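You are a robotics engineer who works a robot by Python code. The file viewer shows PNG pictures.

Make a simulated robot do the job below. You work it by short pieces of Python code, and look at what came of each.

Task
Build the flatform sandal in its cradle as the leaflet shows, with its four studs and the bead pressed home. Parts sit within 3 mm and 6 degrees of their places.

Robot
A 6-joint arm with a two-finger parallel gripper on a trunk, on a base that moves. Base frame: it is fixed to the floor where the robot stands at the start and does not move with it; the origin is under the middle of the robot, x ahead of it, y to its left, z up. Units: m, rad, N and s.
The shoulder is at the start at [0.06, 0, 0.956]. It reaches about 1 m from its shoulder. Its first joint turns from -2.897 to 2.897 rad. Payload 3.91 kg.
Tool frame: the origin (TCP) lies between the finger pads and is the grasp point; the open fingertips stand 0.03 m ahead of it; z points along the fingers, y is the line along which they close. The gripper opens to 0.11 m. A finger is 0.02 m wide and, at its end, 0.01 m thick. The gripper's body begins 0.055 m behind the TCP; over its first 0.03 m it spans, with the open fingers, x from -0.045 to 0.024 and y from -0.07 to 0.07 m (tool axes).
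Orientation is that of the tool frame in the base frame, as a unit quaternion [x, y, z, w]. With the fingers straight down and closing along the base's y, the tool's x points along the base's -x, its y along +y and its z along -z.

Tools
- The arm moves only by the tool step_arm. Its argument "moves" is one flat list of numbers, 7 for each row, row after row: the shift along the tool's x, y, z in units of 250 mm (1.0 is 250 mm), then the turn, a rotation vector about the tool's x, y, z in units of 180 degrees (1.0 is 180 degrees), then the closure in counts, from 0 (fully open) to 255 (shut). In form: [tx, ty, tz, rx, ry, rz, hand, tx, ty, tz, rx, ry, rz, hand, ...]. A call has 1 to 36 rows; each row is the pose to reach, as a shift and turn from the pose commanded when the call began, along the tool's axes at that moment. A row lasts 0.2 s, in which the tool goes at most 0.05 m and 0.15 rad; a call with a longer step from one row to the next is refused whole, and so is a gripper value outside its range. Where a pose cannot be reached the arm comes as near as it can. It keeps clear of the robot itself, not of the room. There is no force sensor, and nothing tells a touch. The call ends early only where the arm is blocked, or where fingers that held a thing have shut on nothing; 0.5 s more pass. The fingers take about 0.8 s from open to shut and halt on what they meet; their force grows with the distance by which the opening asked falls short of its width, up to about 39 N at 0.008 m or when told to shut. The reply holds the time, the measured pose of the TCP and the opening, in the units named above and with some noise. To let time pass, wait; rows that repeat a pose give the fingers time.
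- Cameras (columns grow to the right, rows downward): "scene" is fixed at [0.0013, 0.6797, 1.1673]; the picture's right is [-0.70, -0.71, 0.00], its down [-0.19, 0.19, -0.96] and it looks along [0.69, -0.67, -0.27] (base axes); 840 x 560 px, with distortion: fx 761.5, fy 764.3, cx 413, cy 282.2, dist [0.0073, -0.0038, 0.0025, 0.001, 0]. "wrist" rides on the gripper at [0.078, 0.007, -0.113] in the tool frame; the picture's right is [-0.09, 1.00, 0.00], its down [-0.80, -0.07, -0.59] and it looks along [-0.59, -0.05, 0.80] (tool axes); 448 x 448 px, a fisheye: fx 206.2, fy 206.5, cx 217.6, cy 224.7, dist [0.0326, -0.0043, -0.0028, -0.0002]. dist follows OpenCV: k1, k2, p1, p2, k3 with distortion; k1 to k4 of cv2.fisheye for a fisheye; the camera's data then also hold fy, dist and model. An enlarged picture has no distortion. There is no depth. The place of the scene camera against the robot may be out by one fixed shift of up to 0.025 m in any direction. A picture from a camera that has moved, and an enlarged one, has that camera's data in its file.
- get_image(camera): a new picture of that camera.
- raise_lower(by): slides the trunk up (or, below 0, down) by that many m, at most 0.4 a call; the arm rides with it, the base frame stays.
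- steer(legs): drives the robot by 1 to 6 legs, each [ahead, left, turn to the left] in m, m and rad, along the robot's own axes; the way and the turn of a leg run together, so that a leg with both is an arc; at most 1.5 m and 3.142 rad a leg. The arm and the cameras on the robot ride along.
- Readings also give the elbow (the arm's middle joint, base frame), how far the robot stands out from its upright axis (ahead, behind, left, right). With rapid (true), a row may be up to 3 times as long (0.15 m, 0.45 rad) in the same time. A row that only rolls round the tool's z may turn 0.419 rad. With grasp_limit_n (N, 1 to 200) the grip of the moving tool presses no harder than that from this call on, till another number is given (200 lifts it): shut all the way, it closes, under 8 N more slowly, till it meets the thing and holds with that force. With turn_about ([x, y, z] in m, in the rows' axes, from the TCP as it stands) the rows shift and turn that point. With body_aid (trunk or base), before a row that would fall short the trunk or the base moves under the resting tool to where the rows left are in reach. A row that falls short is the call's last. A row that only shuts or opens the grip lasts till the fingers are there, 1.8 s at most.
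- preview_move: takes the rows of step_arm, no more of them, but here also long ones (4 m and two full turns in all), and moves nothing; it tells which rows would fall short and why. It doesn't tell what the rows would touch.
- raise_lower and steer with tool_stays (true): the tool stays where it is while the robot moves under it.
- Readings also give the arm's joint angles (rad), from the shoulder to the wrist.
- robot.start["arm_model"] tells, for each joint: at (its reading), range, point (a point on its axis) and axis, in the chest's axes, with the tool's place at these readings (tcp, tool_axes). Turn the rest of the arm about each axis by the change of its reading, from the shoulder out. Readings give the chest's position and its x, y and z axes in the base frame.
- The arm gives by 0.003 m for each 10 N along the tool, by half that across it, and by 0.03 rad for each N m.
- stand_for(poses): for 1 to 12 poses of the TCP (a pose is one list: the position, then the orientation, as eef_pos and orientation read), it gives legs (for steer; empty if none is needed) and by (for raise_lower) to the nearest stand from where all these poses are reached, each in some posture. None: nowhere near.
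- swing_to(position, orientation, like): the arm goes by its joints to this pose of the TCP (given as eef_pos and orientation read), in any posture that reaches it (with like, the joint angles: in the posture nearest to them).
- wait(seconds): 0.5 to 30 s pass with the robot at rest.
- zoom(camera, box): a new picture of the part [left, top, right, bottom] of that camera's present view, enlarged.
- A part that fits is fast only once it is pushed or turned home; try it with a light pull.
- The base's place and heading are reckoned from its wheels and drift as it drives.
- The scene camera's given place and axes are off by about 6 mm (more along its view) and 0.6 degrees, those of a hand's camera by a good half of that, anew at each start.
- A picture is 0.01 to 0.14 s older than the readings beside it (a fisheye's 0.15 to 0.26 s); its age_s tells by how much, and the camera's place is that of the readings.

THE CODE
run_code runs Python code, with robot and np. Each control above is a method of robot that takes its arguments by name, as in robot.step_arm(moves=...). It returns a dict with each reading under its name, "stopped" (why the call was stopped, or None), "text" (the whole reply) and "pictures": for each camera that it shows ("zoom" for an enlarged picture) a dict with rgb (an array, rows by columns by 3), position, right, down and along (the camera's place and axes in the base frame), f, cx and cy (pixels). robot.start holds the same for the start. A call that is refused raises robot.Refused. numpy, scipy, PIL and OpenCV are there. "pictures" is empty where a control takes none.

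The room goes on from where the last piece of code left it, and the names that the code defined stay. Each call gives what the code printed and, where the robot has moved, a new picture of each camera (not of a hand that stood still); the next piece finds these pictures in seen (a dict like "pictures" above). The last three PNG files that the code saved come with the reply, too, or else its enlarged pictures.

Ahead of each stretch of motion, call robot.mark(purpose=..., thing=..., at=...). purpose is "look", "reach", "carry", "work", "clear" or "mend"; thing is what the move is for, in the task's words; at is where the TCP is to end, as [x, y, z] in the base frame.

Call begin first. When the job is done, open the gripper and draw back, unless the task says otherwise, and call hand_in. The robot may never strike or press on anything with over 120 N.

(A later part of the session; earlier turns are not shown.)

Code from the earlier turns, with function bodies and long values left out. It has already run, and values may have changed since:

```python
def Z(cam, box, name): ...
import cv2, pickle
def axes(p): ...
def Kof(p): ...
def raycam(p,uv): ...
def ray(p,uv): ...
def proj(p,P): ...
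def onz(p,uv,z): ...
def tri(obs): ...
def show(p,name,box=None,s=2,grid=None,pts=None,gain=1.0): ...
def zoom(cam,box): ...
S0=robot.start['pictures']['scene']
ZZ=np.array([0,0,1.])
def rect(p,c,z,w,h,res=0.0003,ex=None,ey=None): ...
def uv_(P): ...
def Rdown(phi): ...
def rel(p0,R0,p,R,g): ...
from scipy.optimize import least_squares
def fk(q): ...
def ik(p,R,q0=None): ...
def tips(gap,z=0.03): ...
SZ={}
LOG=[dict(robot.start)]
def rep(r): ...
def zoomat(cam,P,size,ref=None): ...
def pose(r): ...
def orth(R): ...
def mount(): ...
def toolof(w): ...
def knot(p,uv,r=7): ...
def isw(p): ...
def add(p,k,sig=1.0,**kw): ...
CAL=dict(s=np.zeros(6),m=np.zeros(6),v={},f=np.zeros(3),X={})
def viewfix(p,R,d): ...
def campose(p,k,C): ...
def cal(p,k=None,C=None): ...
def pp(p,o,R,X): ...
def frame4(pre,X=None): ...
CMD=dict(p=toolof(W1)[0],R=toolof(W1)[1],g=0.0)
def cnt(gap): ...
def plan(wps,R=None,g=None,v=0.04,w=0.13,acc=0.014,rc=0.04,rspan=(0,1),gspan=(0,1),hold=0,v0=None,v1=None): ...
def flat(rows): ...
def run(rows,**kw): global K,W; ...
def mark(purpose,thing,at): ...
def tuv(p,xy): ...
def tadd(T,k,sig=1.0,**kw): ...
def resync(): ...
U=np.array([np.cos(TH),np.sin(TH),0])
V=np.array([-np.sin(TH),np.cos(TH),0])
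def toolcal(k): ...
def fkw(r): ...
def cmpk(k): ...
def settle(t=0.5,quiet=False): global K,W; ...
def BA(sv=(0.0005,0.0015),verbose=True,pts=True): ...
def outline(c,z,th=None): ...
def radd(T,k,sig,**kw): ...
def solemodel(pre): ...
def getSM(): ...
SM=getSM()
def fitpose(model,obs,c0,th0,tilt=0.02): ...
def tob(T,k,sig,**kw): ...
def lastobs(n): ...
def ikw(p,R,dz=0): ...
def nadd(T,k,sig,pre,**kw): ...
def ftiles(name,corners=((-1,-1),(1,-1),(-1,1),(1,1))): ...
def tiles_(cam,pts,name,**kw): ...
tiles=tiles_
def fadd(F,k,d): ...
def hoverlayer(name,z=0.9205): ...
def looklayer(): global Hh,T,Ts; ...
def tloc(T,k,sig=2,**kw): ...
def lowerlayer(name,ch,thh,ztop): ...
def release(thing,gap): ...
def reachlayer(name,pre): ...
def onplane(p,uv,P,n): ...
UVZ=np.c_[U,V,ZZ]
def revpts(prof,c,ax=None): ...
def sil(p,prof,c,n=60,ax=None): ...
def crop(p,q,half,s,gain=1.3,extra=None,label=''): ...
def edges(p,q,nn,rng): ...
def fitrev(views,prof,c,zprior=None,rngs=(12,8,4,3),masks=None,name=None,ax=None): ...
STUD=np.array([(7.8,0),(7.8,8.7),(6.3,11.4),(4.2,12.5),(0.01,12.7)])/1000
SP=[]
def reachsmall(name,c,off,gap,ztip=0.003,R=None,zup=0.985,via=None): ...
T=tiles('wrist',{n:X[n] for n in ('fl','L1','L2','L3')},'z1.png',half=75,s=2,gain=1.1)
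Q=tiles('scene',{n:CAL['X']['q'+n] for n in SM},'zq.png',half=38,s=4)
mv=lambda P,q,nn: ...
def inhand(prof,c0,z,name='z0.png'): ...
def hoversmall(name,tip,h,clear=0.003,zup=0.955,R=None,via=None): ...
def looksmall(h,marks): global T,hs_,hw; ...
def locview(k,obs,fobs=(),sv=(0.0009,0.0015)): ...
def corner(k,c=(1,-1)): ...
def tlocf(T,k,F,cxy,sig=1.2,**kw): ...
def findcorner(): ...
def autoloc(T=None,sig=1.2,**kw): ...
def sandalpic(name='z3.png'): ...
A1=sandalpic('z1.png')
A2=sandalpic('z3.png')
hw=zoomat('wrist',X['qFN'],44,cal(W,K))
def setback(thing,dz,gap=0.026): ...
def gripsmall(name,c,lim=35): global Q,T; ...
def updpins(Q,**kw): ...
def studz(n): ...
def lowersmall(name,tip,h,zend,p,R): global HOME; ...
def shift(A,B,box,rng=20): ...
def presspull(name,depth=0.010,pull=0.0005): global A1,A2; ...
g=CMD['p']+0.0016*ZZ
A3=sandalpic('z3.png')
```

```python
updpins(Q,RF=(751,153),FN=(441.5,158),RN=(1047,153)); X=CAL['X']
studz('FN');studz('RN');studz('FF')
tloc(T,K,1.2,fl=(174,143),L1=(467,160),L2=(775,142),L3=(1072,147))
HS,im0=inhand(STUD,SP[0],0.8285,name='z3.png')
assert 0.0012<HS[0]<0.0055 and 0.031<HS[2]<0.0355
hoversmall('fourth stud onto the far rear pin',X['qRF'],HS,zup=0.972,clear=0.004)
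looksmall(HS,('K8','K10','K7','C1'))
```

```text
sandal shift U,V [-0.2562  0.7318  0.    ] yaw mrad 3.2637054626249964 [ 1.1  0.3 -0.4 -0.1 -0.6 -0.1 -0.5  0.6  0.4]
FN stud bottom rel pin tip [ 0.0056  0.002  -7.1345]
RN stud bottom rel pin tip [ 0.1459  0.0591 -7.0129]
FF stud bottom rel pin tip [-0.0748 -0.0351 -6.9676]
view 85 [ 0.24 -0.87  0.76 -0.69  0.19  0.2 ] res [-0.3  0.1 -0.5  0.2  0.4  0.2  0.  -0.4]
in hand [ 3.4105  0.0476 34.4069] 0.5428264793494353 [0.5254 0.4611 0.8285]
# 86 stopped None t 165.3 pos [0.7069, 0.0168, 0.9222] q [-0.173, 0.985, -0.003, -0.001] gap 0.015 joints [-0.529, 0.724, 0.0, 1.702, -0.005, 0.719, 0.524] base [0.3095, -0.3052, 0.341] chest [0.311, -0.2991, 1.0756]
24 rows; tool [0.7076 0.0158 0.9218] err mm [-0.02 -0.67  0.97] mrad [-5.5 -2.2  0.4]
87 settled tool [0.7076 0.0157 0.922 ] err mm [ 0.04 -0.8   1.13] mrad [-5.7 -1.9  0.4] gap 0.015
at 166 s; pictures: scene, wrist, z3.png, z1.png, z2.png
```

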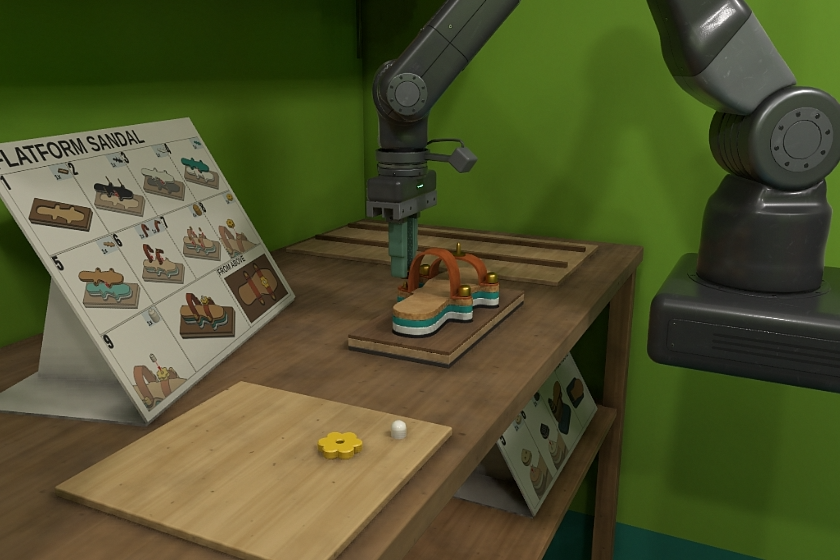

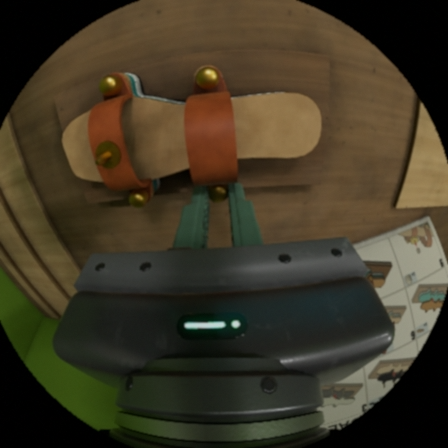

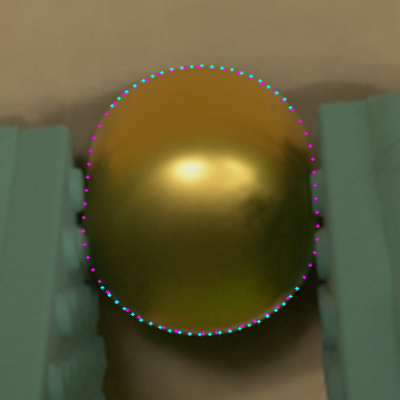

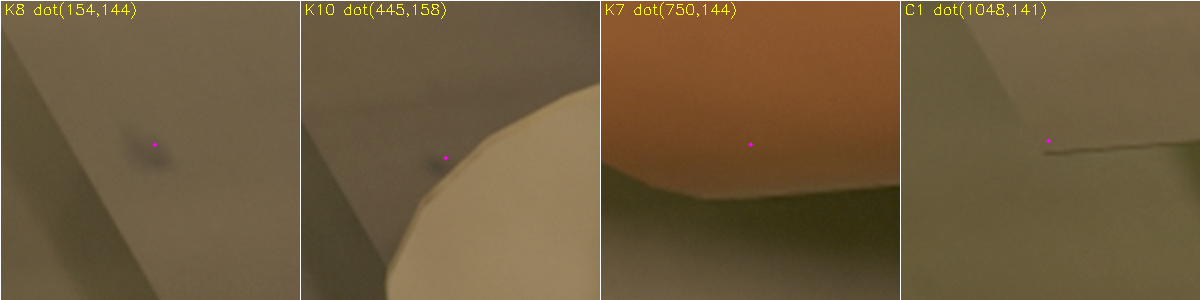

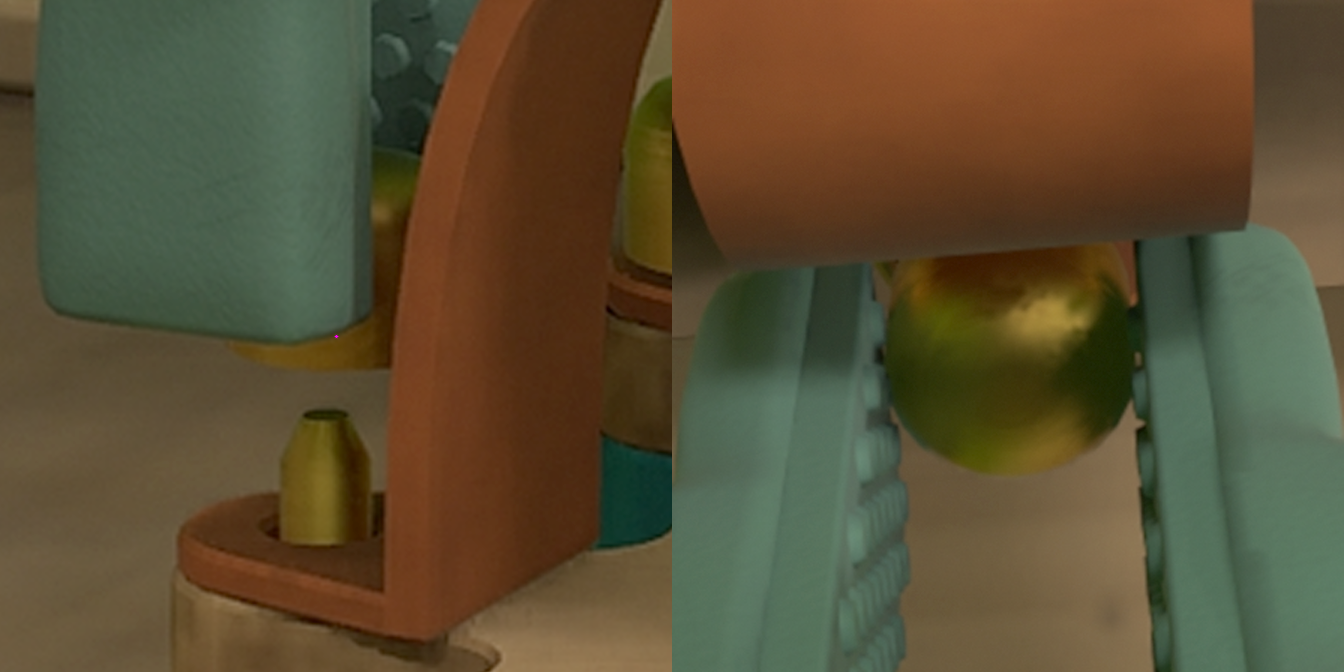

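```python
def studobs(names):
    out=[]
    for n in names:
        c0=CAL['X']['q'+n]-0.0071*ZZ; CAL['X']['S'+n]=c0
        z=zoomat('wrist',c0+0.005*ZZ,44,cal(W,K)); pc=cal(z,K)
        c,e,ims=fitrev([pc],STUD,c0,zprior=(c0[2],0.00001),rngs=(16,10,5,3)); print(n,'fit shift',(c-c0)@UVZ*1000,round(e,2))
        if e<1.3: out.append(('S'+n,z,proj(pc,c)[0],1.5))
    return out
locview(K,[(n,T[n],tuv(T[n],xy),1.2) for n,xy in dict(K8=(149,153),C1=(1043,152)).items()]+studobs(['RN','FN','FF']))
p,R=toolcal(K)
c,e,ims=fitrev([cal(hw,K),cal(hs_)],STUD,p+R@HS,masks=[lambda P,q,nn:nn[:,1]>0.55,lambda P,q,nn:(nn[:,1]>0.75)&(nn[:,0]<0.08)],rngs=(4,3,2),name='z3.png')
print('direct',(c-X['qRF'])@UVZ*1000,'via hand',(p+R@HS-X['qRF'])@UVZ*1000)
```

```text
RN fit shift [-0.3374 -0.0551  0.0003] 1.3
FN fit shift [ 0.4157 -0.4445  0.0003] 0.04
FF fit shift [ 0.6184 -0.9378  0.0001] 0.47
view 87 [ 0.21  0.3  -0.77 -0.72  1.86 -1.95] res [-0.3 -1.4  0.1 -0.1 -1.1  2.8 -1.6 -2.2  2.6 -0.2]
direct [-0.8969 -0.8748  5.0158] via hand [-0.2486 -0.9141  4.2088]
at 166 s; pictures: z3.png
```

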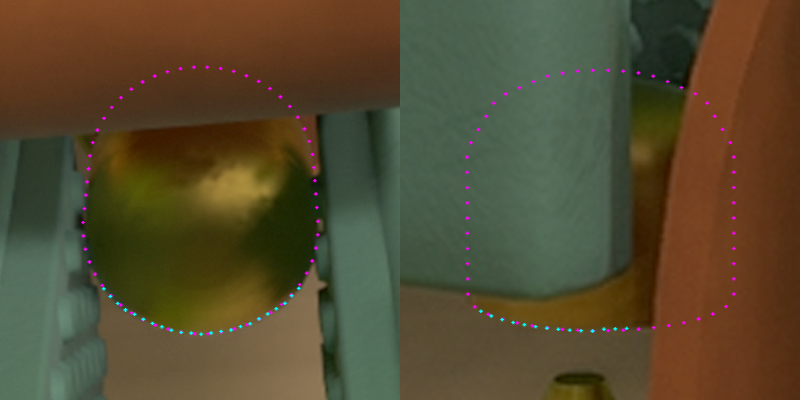

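```python
HS=R.T@(c-p)
lowersmall('fourth stud',X['qRF'],HS,0.8746,p,R)
looksmall(HS,('K8','K10','K7','C1'))
```

```text
offset [-0.8969 -0.8748  5.0158]
# 88 stopped None t 167.3 pos [0.7074, 0.017, 0.9101] q [-0.173, 0.985, -0.003, -0.001] gap 0.015 joints [-0.529, 0.75, 0.0, 1.702, -0.005, 0.691, 0.524] base [0.3095, -0.3052, 0.341] chest [0.3111, -0.2994, 1.0756]
7 rows; tool [0.7078 0.018  0.9109] err mm [-0.29  0.36  2.94] mrad [-4.  -0.5  1.6]
89 settled tool [0.7078 0.018  0.911 ] err mm [-0.32  0.37  2.99] mrad [-4.1 -1.2  1.9] gap 0.015
at 168 s; pictures: scene, wrist, z1.png, z2.png
```

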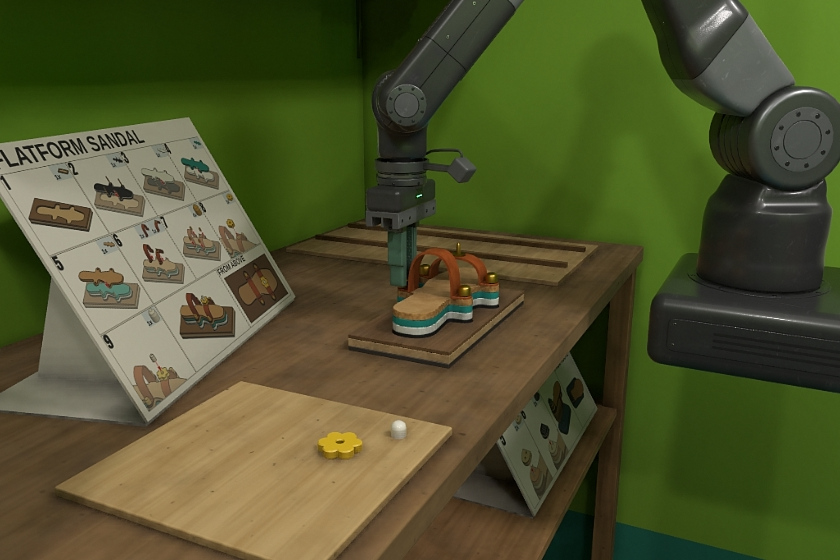

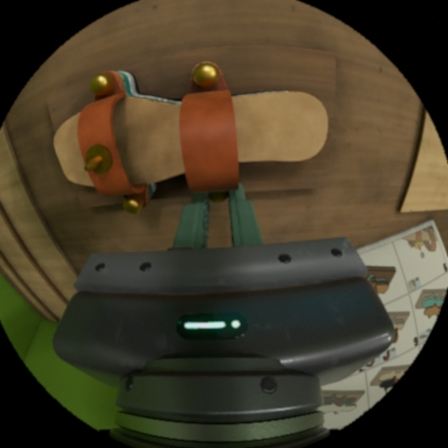

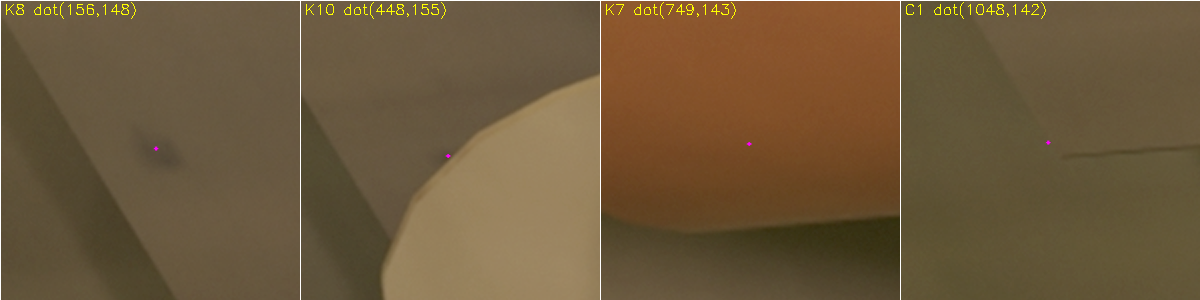

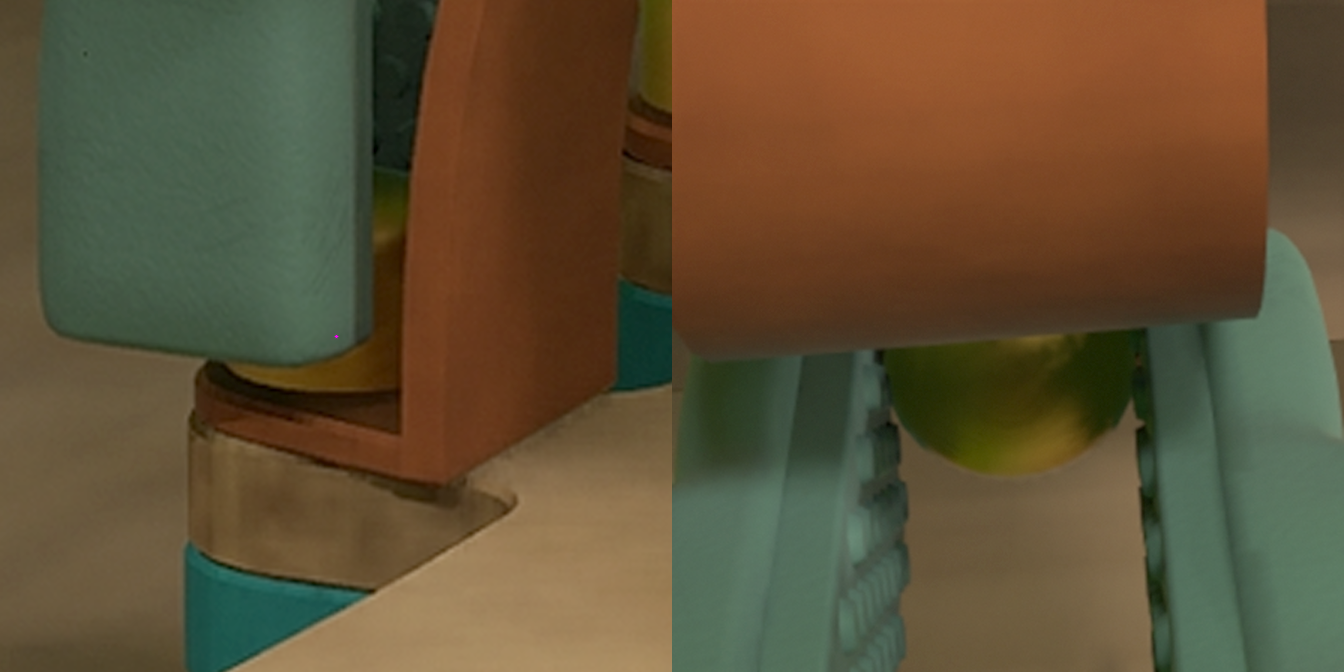

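```python
presspull('fourth stud',depth=0.009,pull=0.002)
print('seam',shift(A1,A2,[142,378,190,402]),'finger',shift(A1,A2,[130,200,170,240]))
```

```text
# 90 stopped None t 169.0 pos [0.7071, 0.0168, 0.9079] q [-0.174, 0.985, -0.003, 0.002] gap 0.0152 joints [-0.527, 0.757, 0.0, 1.7, -0.007, 0.686, 0.522] base [0.3095, -0.3052, 0.341] chest [0.3104, -0.3014, 1.076]
5 rows; tool [0.7075 0.0176 0.9091] err mm [-0.58  0.02 10.12] mrad [-4.3 -1.6  2.8]
# 91 stopped None t 170.2 pos [0.707, 0.0171, 0.9086] q [-0.173, 0.985, -0.004, 0.001] gap 0.015 joints [-0.527, 0.75, 0.0, 1.703, -0.007, 0.688, 0.524] base [0.3095, -0.3052, 0.341] chest [0.3117, -0.3, 1.0756]
5 rows; tool [0.7063 0.0172 0.909 ] err mm [-1.83 -0.4  -0.98] mrad [-4.3 -2.9  2.6]
seam [ 0.25 -3.5 ] finger [ 0. -2.]
at 170 s; pictures: scene, wrist, z1.png, z3.png, z2.png
```

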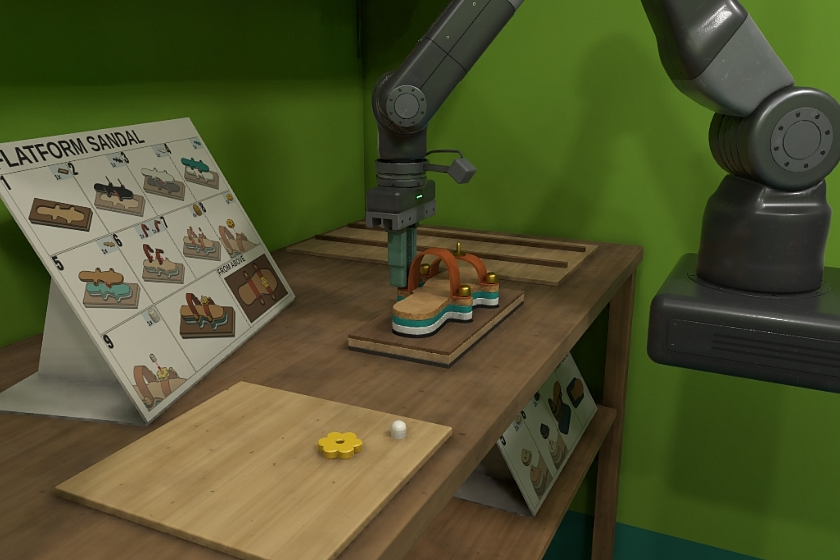

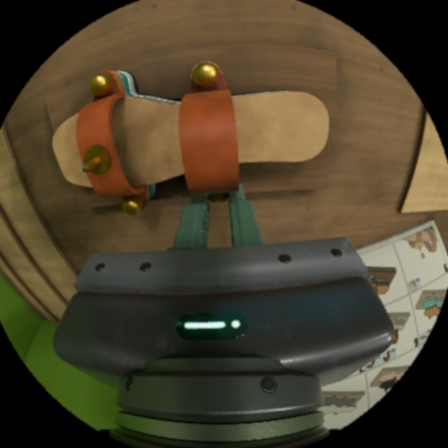

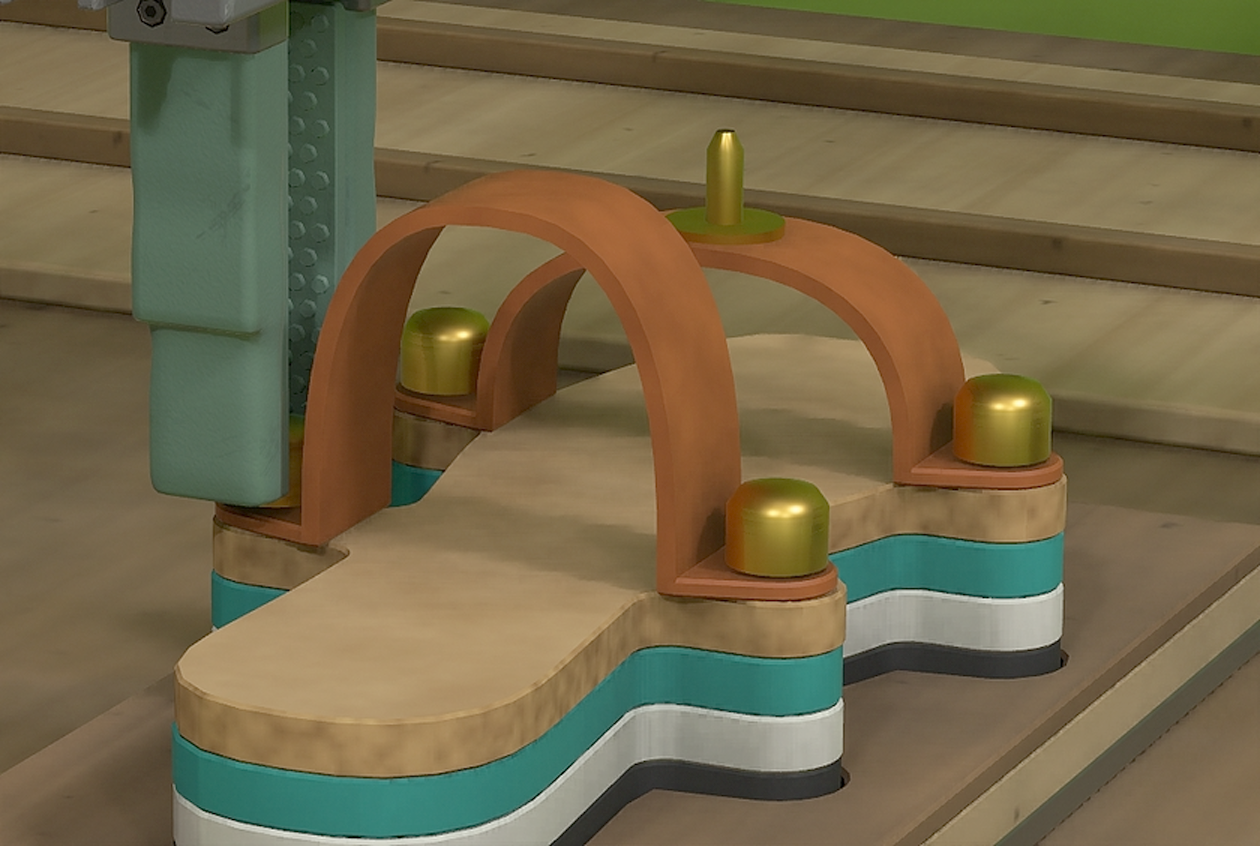

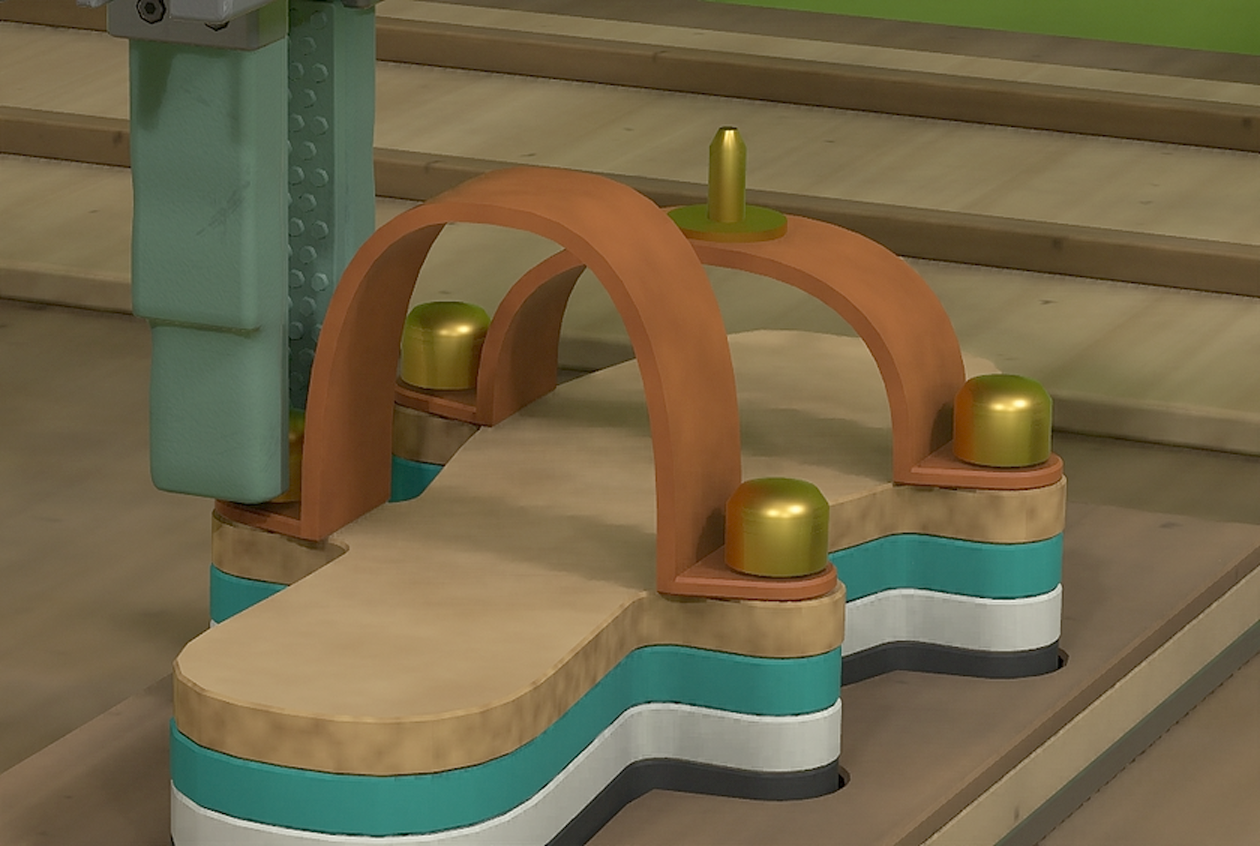

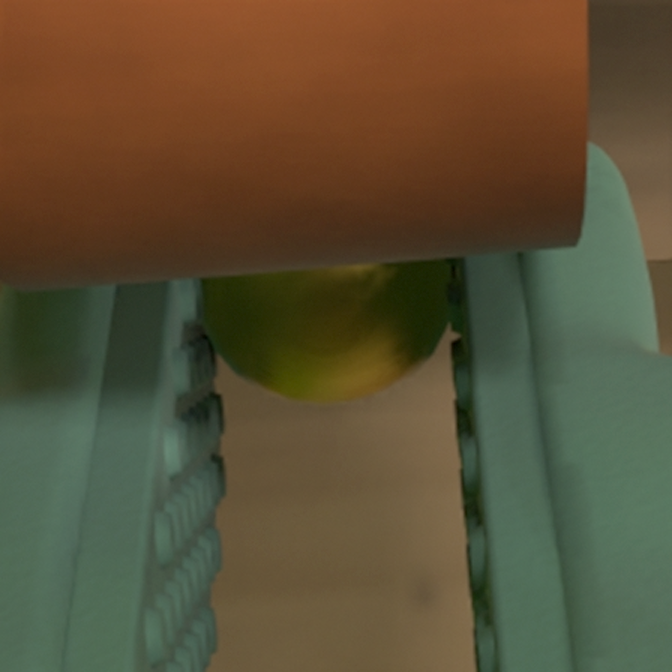

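```python
lz=zoom('scene',[185,240,325,333]); show(lz,'z1.png',s=1.5,gain=1.6,grid=50)
fl=CAL['X']['fl']
B=rect(cal(LOG[54]['W'],54),fl,fl[2],0.06,0.06,res=0.00012); B2=rect(cal(SZ['s4']),fl,fl[2],0.06,0.06,res=0.00012)
show(np.hstack([B,B2]),'z2.png',s=1,grid=50)
```

```text
at 170 s; pictures: z1.png, z2.png
```

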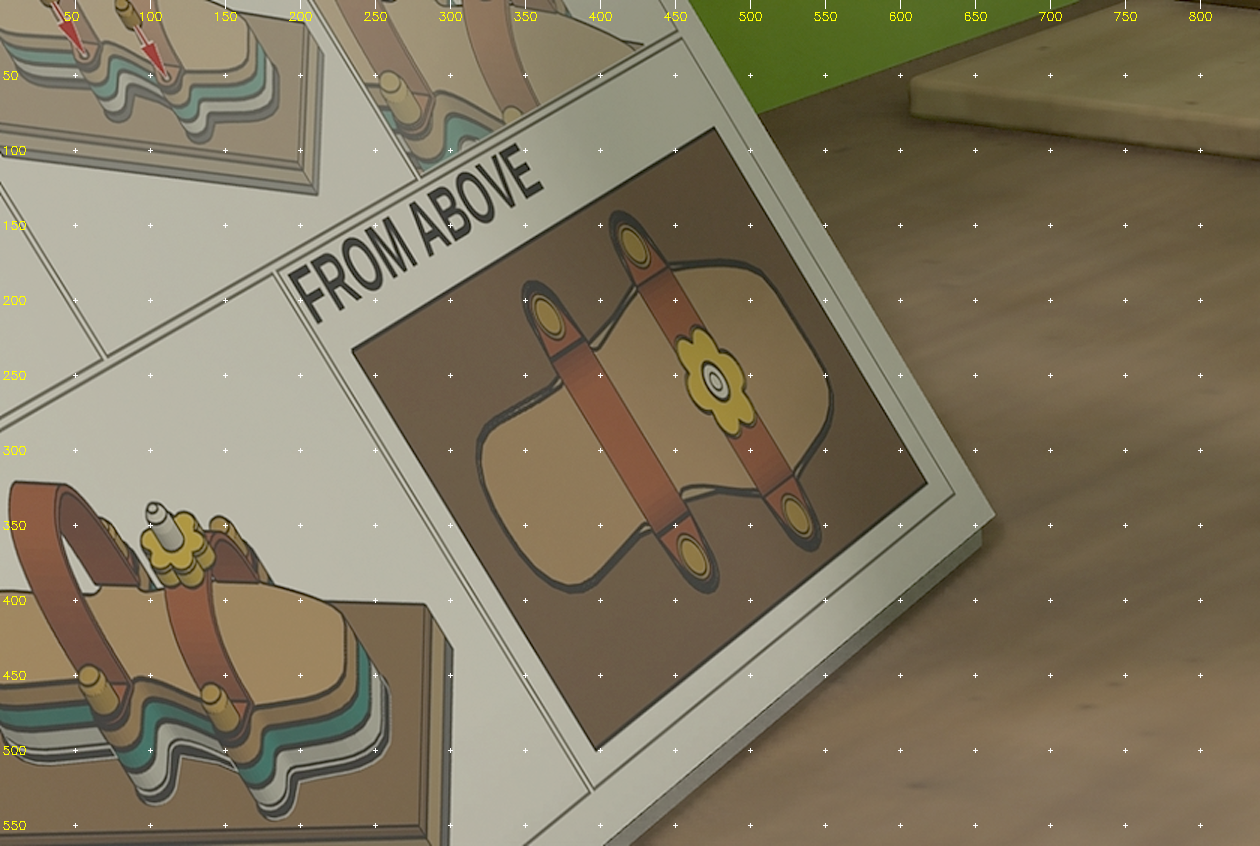

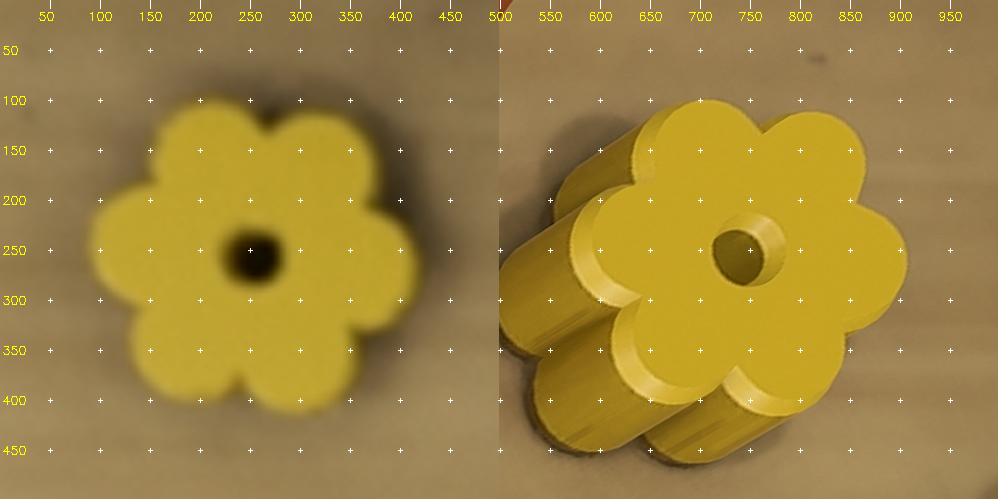

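```python
Hm=cv2.getPerspectiveTransform(np.float32([(352,349),(714,127),(928,483),(596,751)])/1.5,np.float32([(0,0),(1100,0),(1100,640),(0,640)]))
show(cv2.warpPerspective(lz['rgb'],Hm,(1100,640),flags=cv2.INTER_CUBIC),'z1.png',s=1,gain=1.6,grid=50)
```

```text
at 170 s; pictures: z1.png
```

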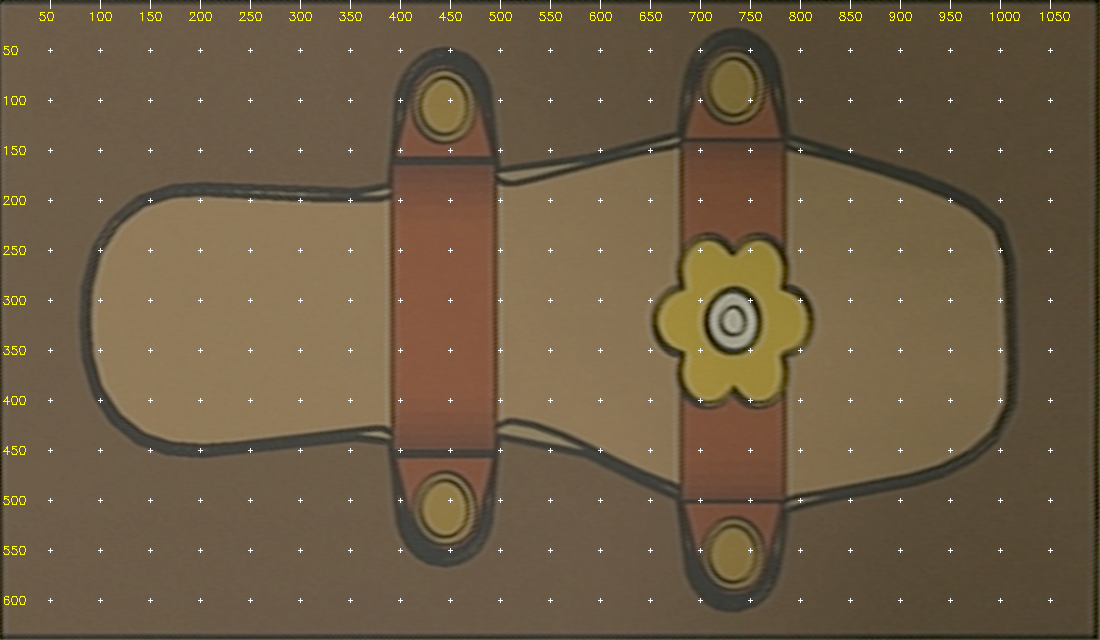

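```python
setback('fourth stud',0.002)
fl=CAL['X']['fl']
reachsmall('flower',np.r_[fl[:2],0.8285],np.zeros(3),0.050,ztip=0.003,R=Rdown(np.radians(163.2)),zup=1.0)
a=zoomat('scene',fl+0.005*ZZ,140,cal(S0)); show(a,'z1.png',s=1,gain=1.3)
a=zoom('wrist',[160,135,275,250]); show(a,'z2.png',s=1.5,gain=1.3)
peg=(CAL['X']['qFN']+CAL['X']['qFF'])/2; peg[2]=0.8748+0.0493
Q=tiles('scene',dict({n:CAL['X']['q'+n] for n in SM},peg=peg),'zq.png',half=50,s=3,cols=5)
```

```text
# 92 stopped None t 171.3 pos [0.7069, 0.0177, 0.9076] q [-0.173, 0.985, -0.004, 0.0] gap 0.0258 joints [-0.529, 0.754, 0.0, 1.7, -0.007, 0.689, 0.524] base [0.3095, -0.3052, 0.341] chest [0.3116, -0.3, 1.0758]
3 rows; tool [0.709  0.0173 0.9083] err mm [ 0.84 -0.38  0.33] mrad [-5.5 -0.8  2.1]
# 93 stopped None t 175.6 pos [0.4848, 0.3043, 0.8609] q [0.144, 0.99, -0.002, 0.001] gap 0.05 joints [-1.143, 1.042, 0.0, 1.222, -0.003, 0.881, 1.773] base [0.3095, -0.3052, 0.341] chest [0.3105, -0.2983, 1.0765]
20 rows; tool [0.4855 0.3013 0.8615] err mm [-1.   -1.22  0.03] mrad [-5.8 -1.2  4.1]
at 176 s; pictures: scene, wrist, z1.png, z2.png, zq.png
```

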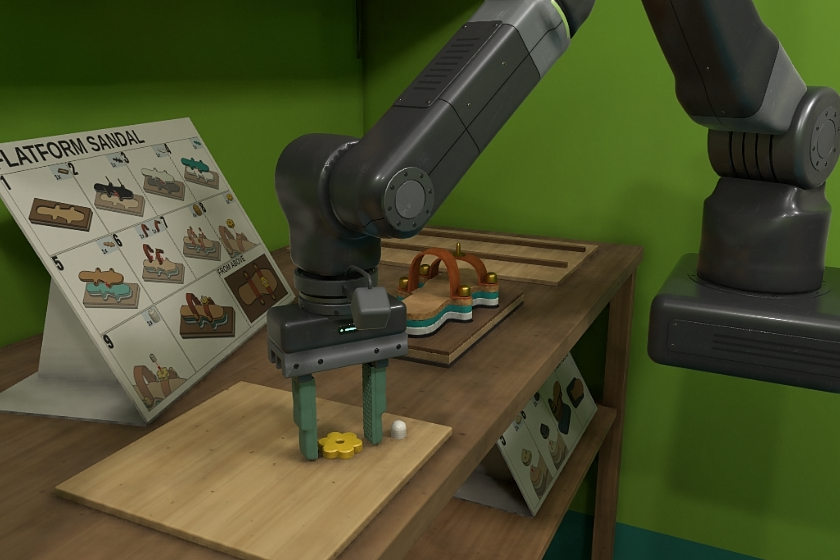

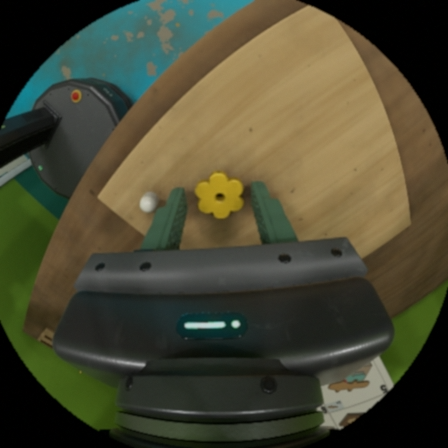

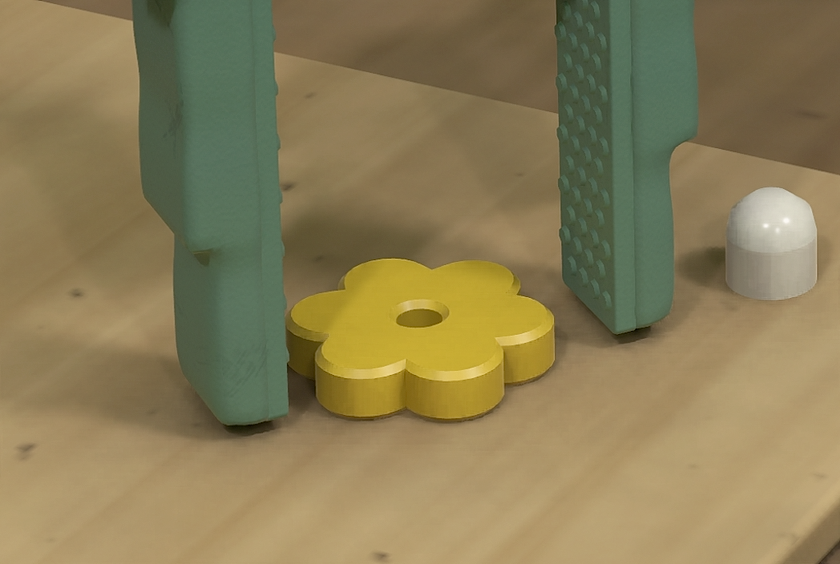

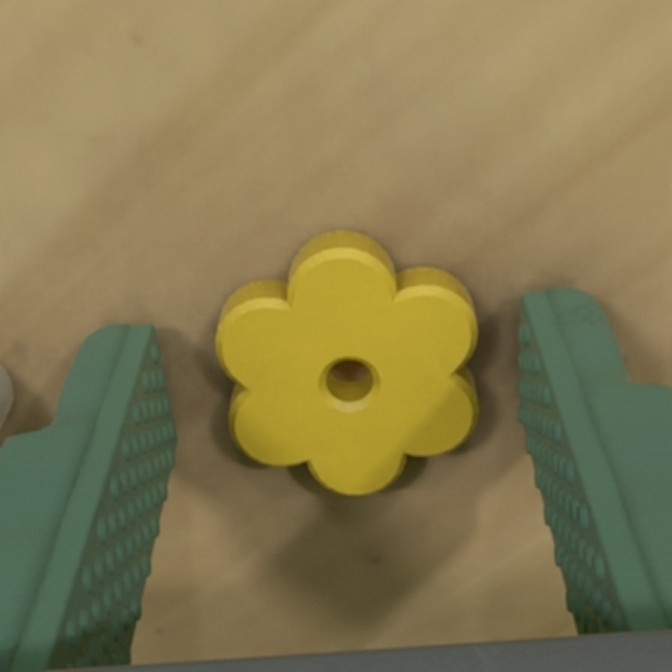

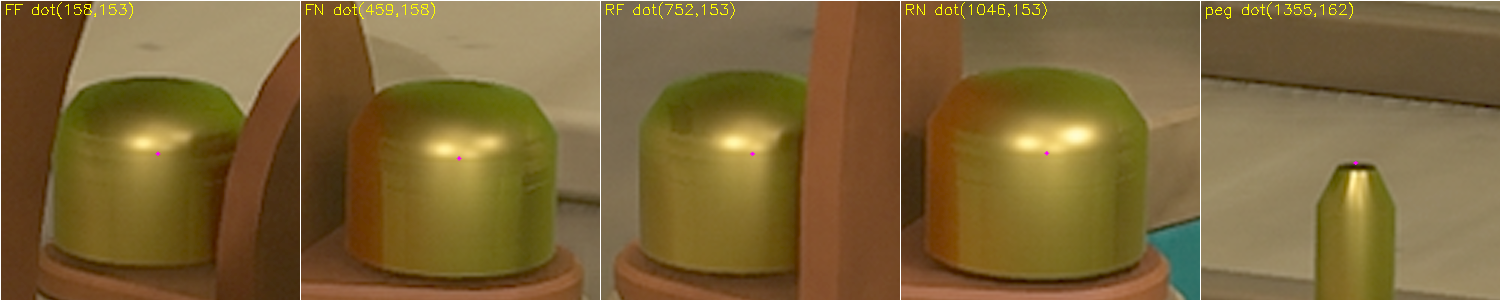

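```python
updpins(Q,FN=(453,159),RN=(1039,154)); X=CAL['X']
for n in ('FN','RN','FF','RF'): studz(n)
peg0=(X['qFN']+X['qFF'])/2; peg0[2]=0.9241
def fitpt(obs,X0,sd):
    return least_squares(lambda x:np.concatenate([(proj(p,x)[0]-uv)/s for p,uv,s in obs]+[(x-X0)/sd]),X0,x_scale=0.001).x
peg=fitpt([(cal(Q['peg']),tuv(Q['peg'],(1357,166)),0.4)],peg0,np.array([0.0005,0.0005,0.0003])); print(peg,(peg-peg0)@UVZ*1000)
mark('reach','flower',CMD['p']); r=run([(CMD['p'],CMD['R'],255.)],grasp_limit_n=15)
assert 0.033<r['finger_gap']<0.040
Rf=Rdown(np.radians(169.9)); HF=np.array([0,0,0.0322])
hoversmall('flower onto the peg',peg,HF,clear=0.004,zup=0.995,R=Rf,via=lambda b:[b+0.2*V-0.03*U])
p,R=toolof(W); hf=p+R@HF+0.008*ZZ
T=tiles('wrist',dict(h=hf,**{n:X[n] for n in ('K8','K10','K11')}),'z1.png',half=75,s=2,gain=1.3)
Ts=tiles('scene',dict(h=hf),'z2.png',half=110,s=3,cols=1,gain=1.3)
```

```text
sandal shift U,V [0.0781 1.1103 0.    ] yaw mrad 1.794249283919185 [ 0.1 -0.  -0.1 -0.2 -0.3  1.1  0.2]
FN stud bottom rel pin tip [ 0.0692  0.0252 -7.0153]
RN stud bottom rel pin tip [ 0.1253  0.0508 -6.9167]
FF stud bottom rel pin tip [-0.0018 -0.0008 -6.9402]
RF stud bottom rel pin tip [ 0.1866  0.094  -6.9029]
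[ 0.6861 -0.0677  0.9239] [-0.5277 -0.0989 -0.174 ]
# 94 stopped None t 177.4 pos [0.4852, 0.3042, 0.8609] q [0.145, 0.989, -0.001, 0.001] gap 0.0325 joints [-1.141, 1.04, 0.0, 1.225, -0.002, 0.876, 1.772] base [0.3095, -0.3052, 0.341] chest [0.3105, -0.2983, 1.0765]
1 rows; tool [0.4862 0.302  0.8623] err mm [-0.37 -0.51  0.85] mrad [-2.2 -1.5  4.1]
Traceback (most recent call last):
  File "code85", line 9, in <module>
    assert 0.033<r['finger_gap']<0.040
           ^^^^^^^^^^^^^^^^^^^^^^^^^^^
AssertionError
at 177 s; pictures: scene, wrist
```

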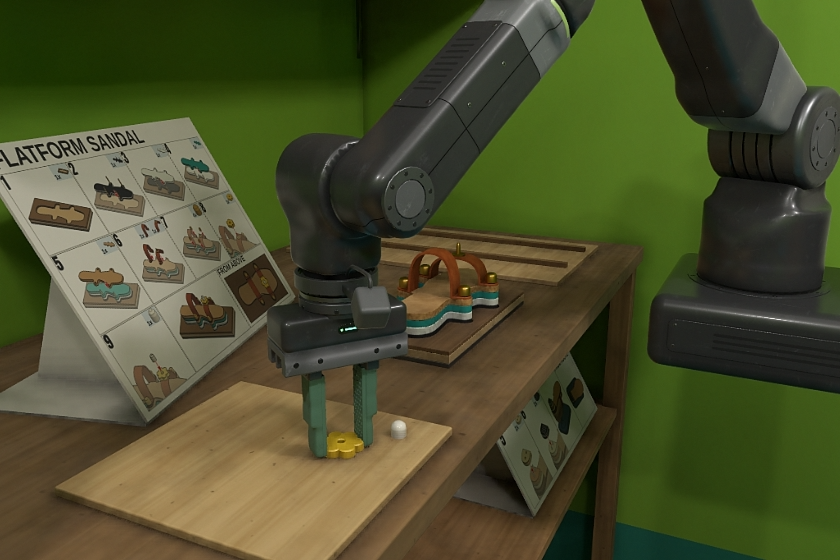

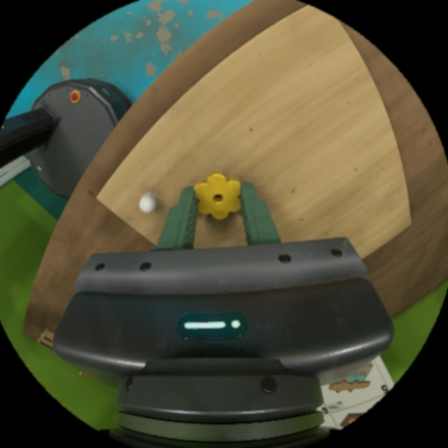

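```python
a=zoomat('scene',fl+0.005*ZZ,140,cal(S0)); show(a,'z1.png',s=1.4,gain=1.3)
a=zoom('wrist',[180,160,256,236]); show(a,'z2.png',s=2,gain=1.3)
```

```text
at 177 s; pictures: z1.png, z2.png
```

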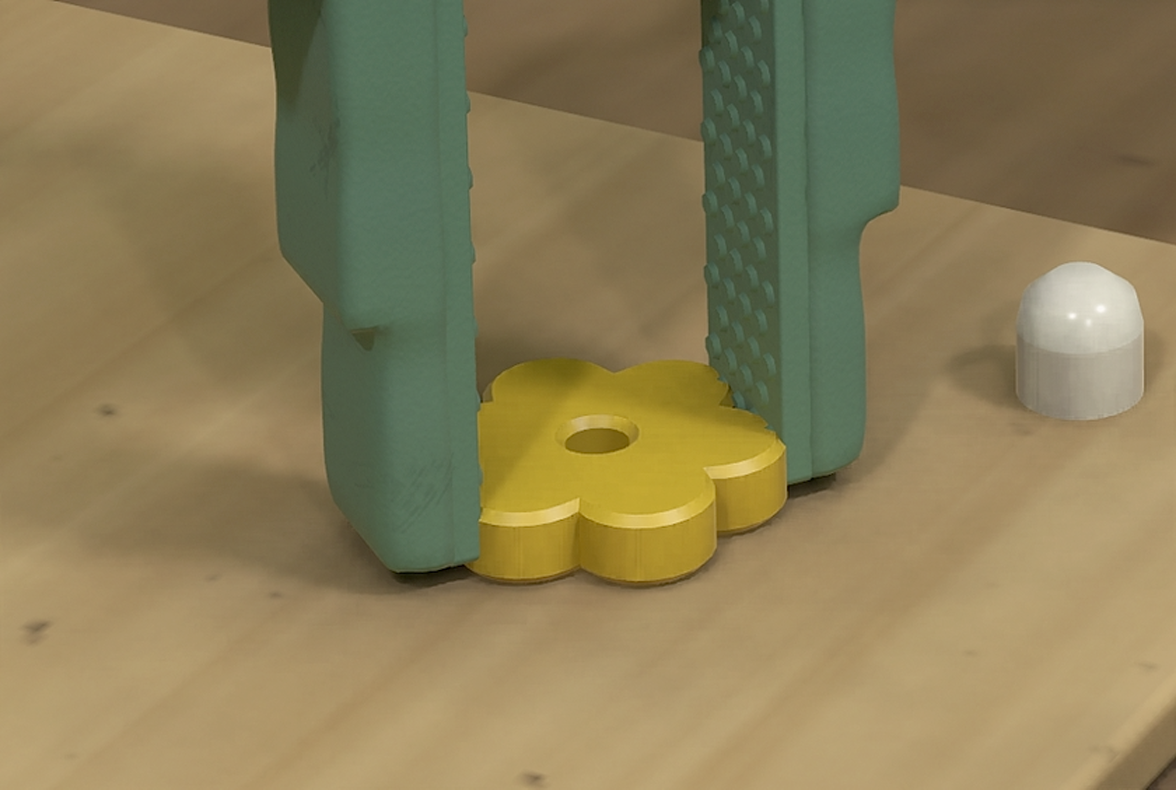

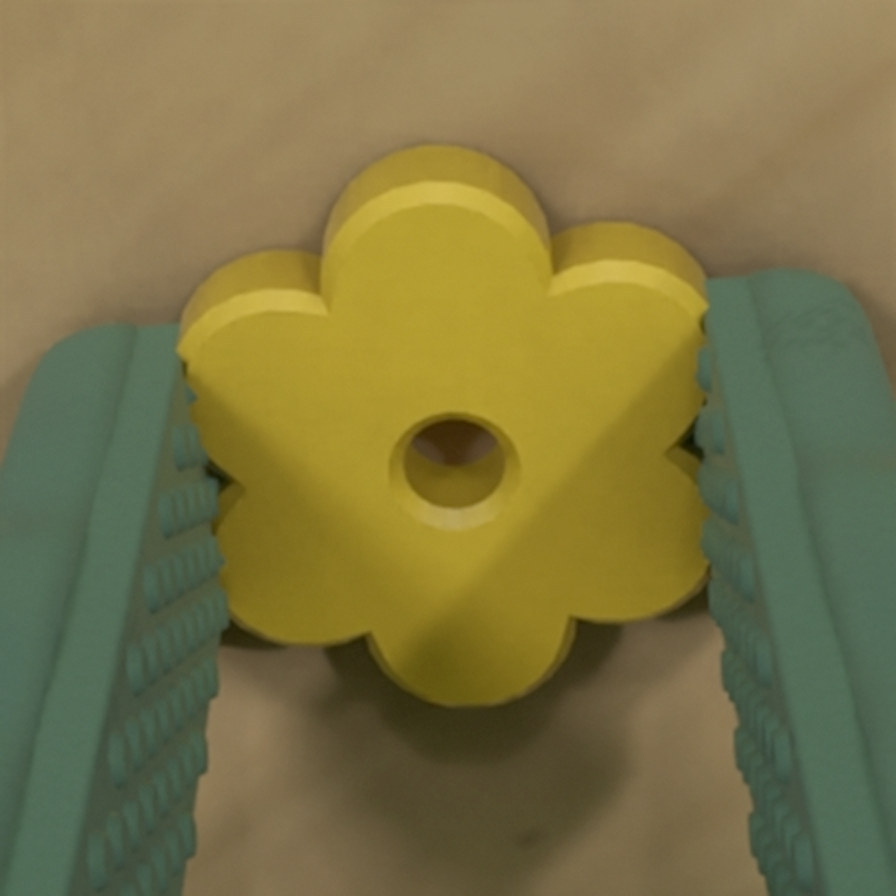

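```python
Rf=Rdown(np.radians(169.9)); HF=np.array([0,0,0.0326])
hoversmall('flower onto the peg',peg,HF,clear=0.004,zup=0.995,R=Rf,via=lambda b:[b+0.2*V-0.03*U])
p,R=toolof(W); hf=p+R@HF+0.008*ZZ
T=tiles('wrist',dict(h=hf,**{n:X[n] for n in ('K8','K10','K11')}),'z1.png',half=75,s=2,gain=1.3)
Ts=tiles('scene',dict(h=hf),'z2.png',half=110,s=3,cols=1,gain=1.3)
```

```text
# 95 stopped None t 182.9 pos [0.6859, -0.0673, 0.9599] q [0.086, 0.996, 0.0, 0.0] gap 0.0325 joints [-0.424, 0.541, 0.0, 1.883, 0.0, 0.716, 0.935] base [0.3095, -0.3052, 0.341] chest [0.3116, -0.2991, 1.0758]
22 rows; tool [ 0.6856 -0.0676  0.9611] err mm [-0.51  0.01  0.54] mrad [-0.4  0.2  0.8]
96 settled tool [ 0.6853 -0.0678  0.9606] err mm [-0.73 -0.1   0.03] mrad [-0.6  0.3  0.8] gap 0.0325
at 183 s; pictures: scene, wrist, z1.png, z2.png
```

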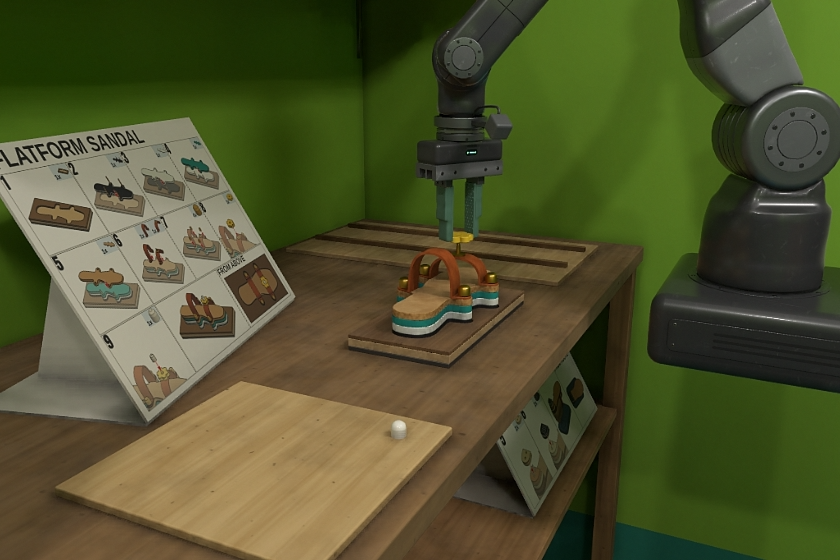

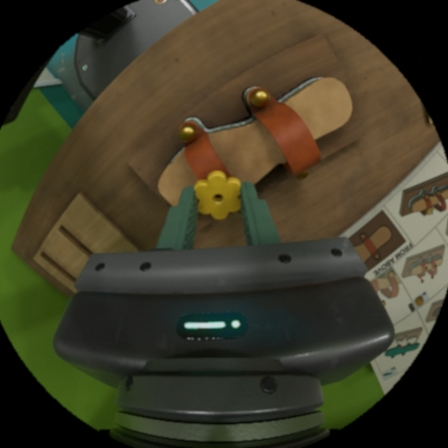

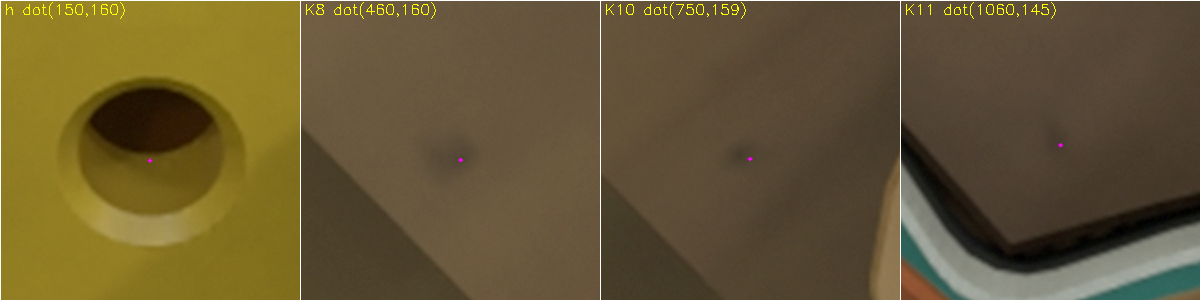

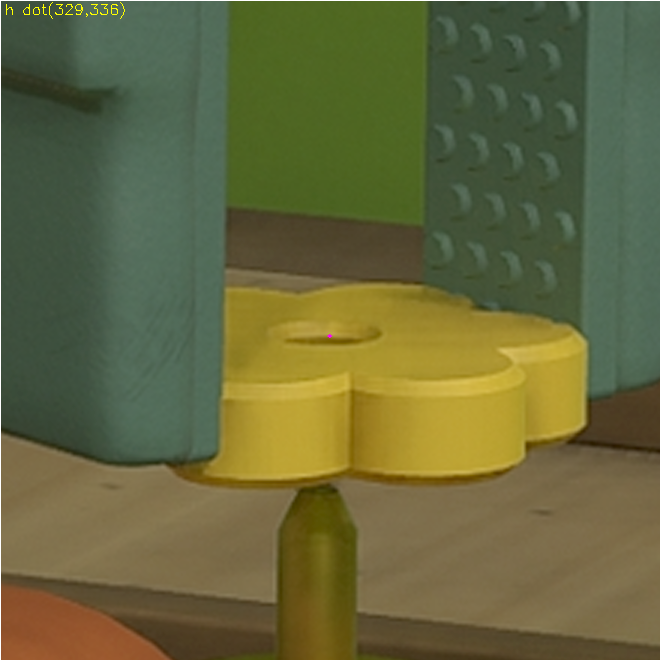

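```python
tloc(T,K,1.2,K8=(452,158),K10=(741,156),K11=(1057,137))
h,e=tri([(cal(T['h'],K),tuv(T['h'],(151,161))),(cal(Ts['h']),tuv(Ts['h'],(323,333)))]); print((h-peg)@UVZ*1000,e)
d=(peg-h)*[1,1,0]; assert np.linalg.norm(d)<0.0025
a=CMD['p']+d-0.002*ZZ; b=CMD['p']+d+(peg[2]-0.0153+0.008-h[2])*ZZ
mark('carry','flower onto the peg',b)
run(plan([a,b],v=0.005,v0=0.001,v1=0.003,rc=0.002)); settle(quiet=True)
T=tiles('wrist',dict(peg=peg,**{n:X[n] for n in ('K8','K10','K11')}),'z1.png',half=75,s=2,gain=1.3)
Ts=tiles('scene',dict(peg=peg),'z2.png',half=130,s=3,cols=1,gain=1.3)
```

```text
view 96 [ 0.5   0.   -0.78  0.33 -0.16  0.03] res [-0.1 -0.5  0.5  0.2 -0.3  0.3]
[-0.4475  0.359  12.2039] [0.13, 0.13]
# 97 stopped None t 185.3 pos [0.6855, -0.067, 0.941] q [0.086, 0.996, 0.0, 0.0] gap 0.0325 joints [-0.424, 0.588, 0.0, 1.895, 0.0, 0.656, 0.935] base [0.3095, -0.3052, 0.341] chest [0.3117, -0.2991, 1.0758]
8 rows; tool [ 0.687  -0.0675  0.9403] err mm [ 0.4   0.38 -0.75] mrad [-0.4  0.1  3.1]
98 settled tool [ 0.6871 -0.0674  0.9404] err mm [ 0.5   0.48 -0.65] mrad [-0.4  0.1  3.1] gap 0.0325
at 186 s; pictures: scene, wrist, z1.png, z2.png
```

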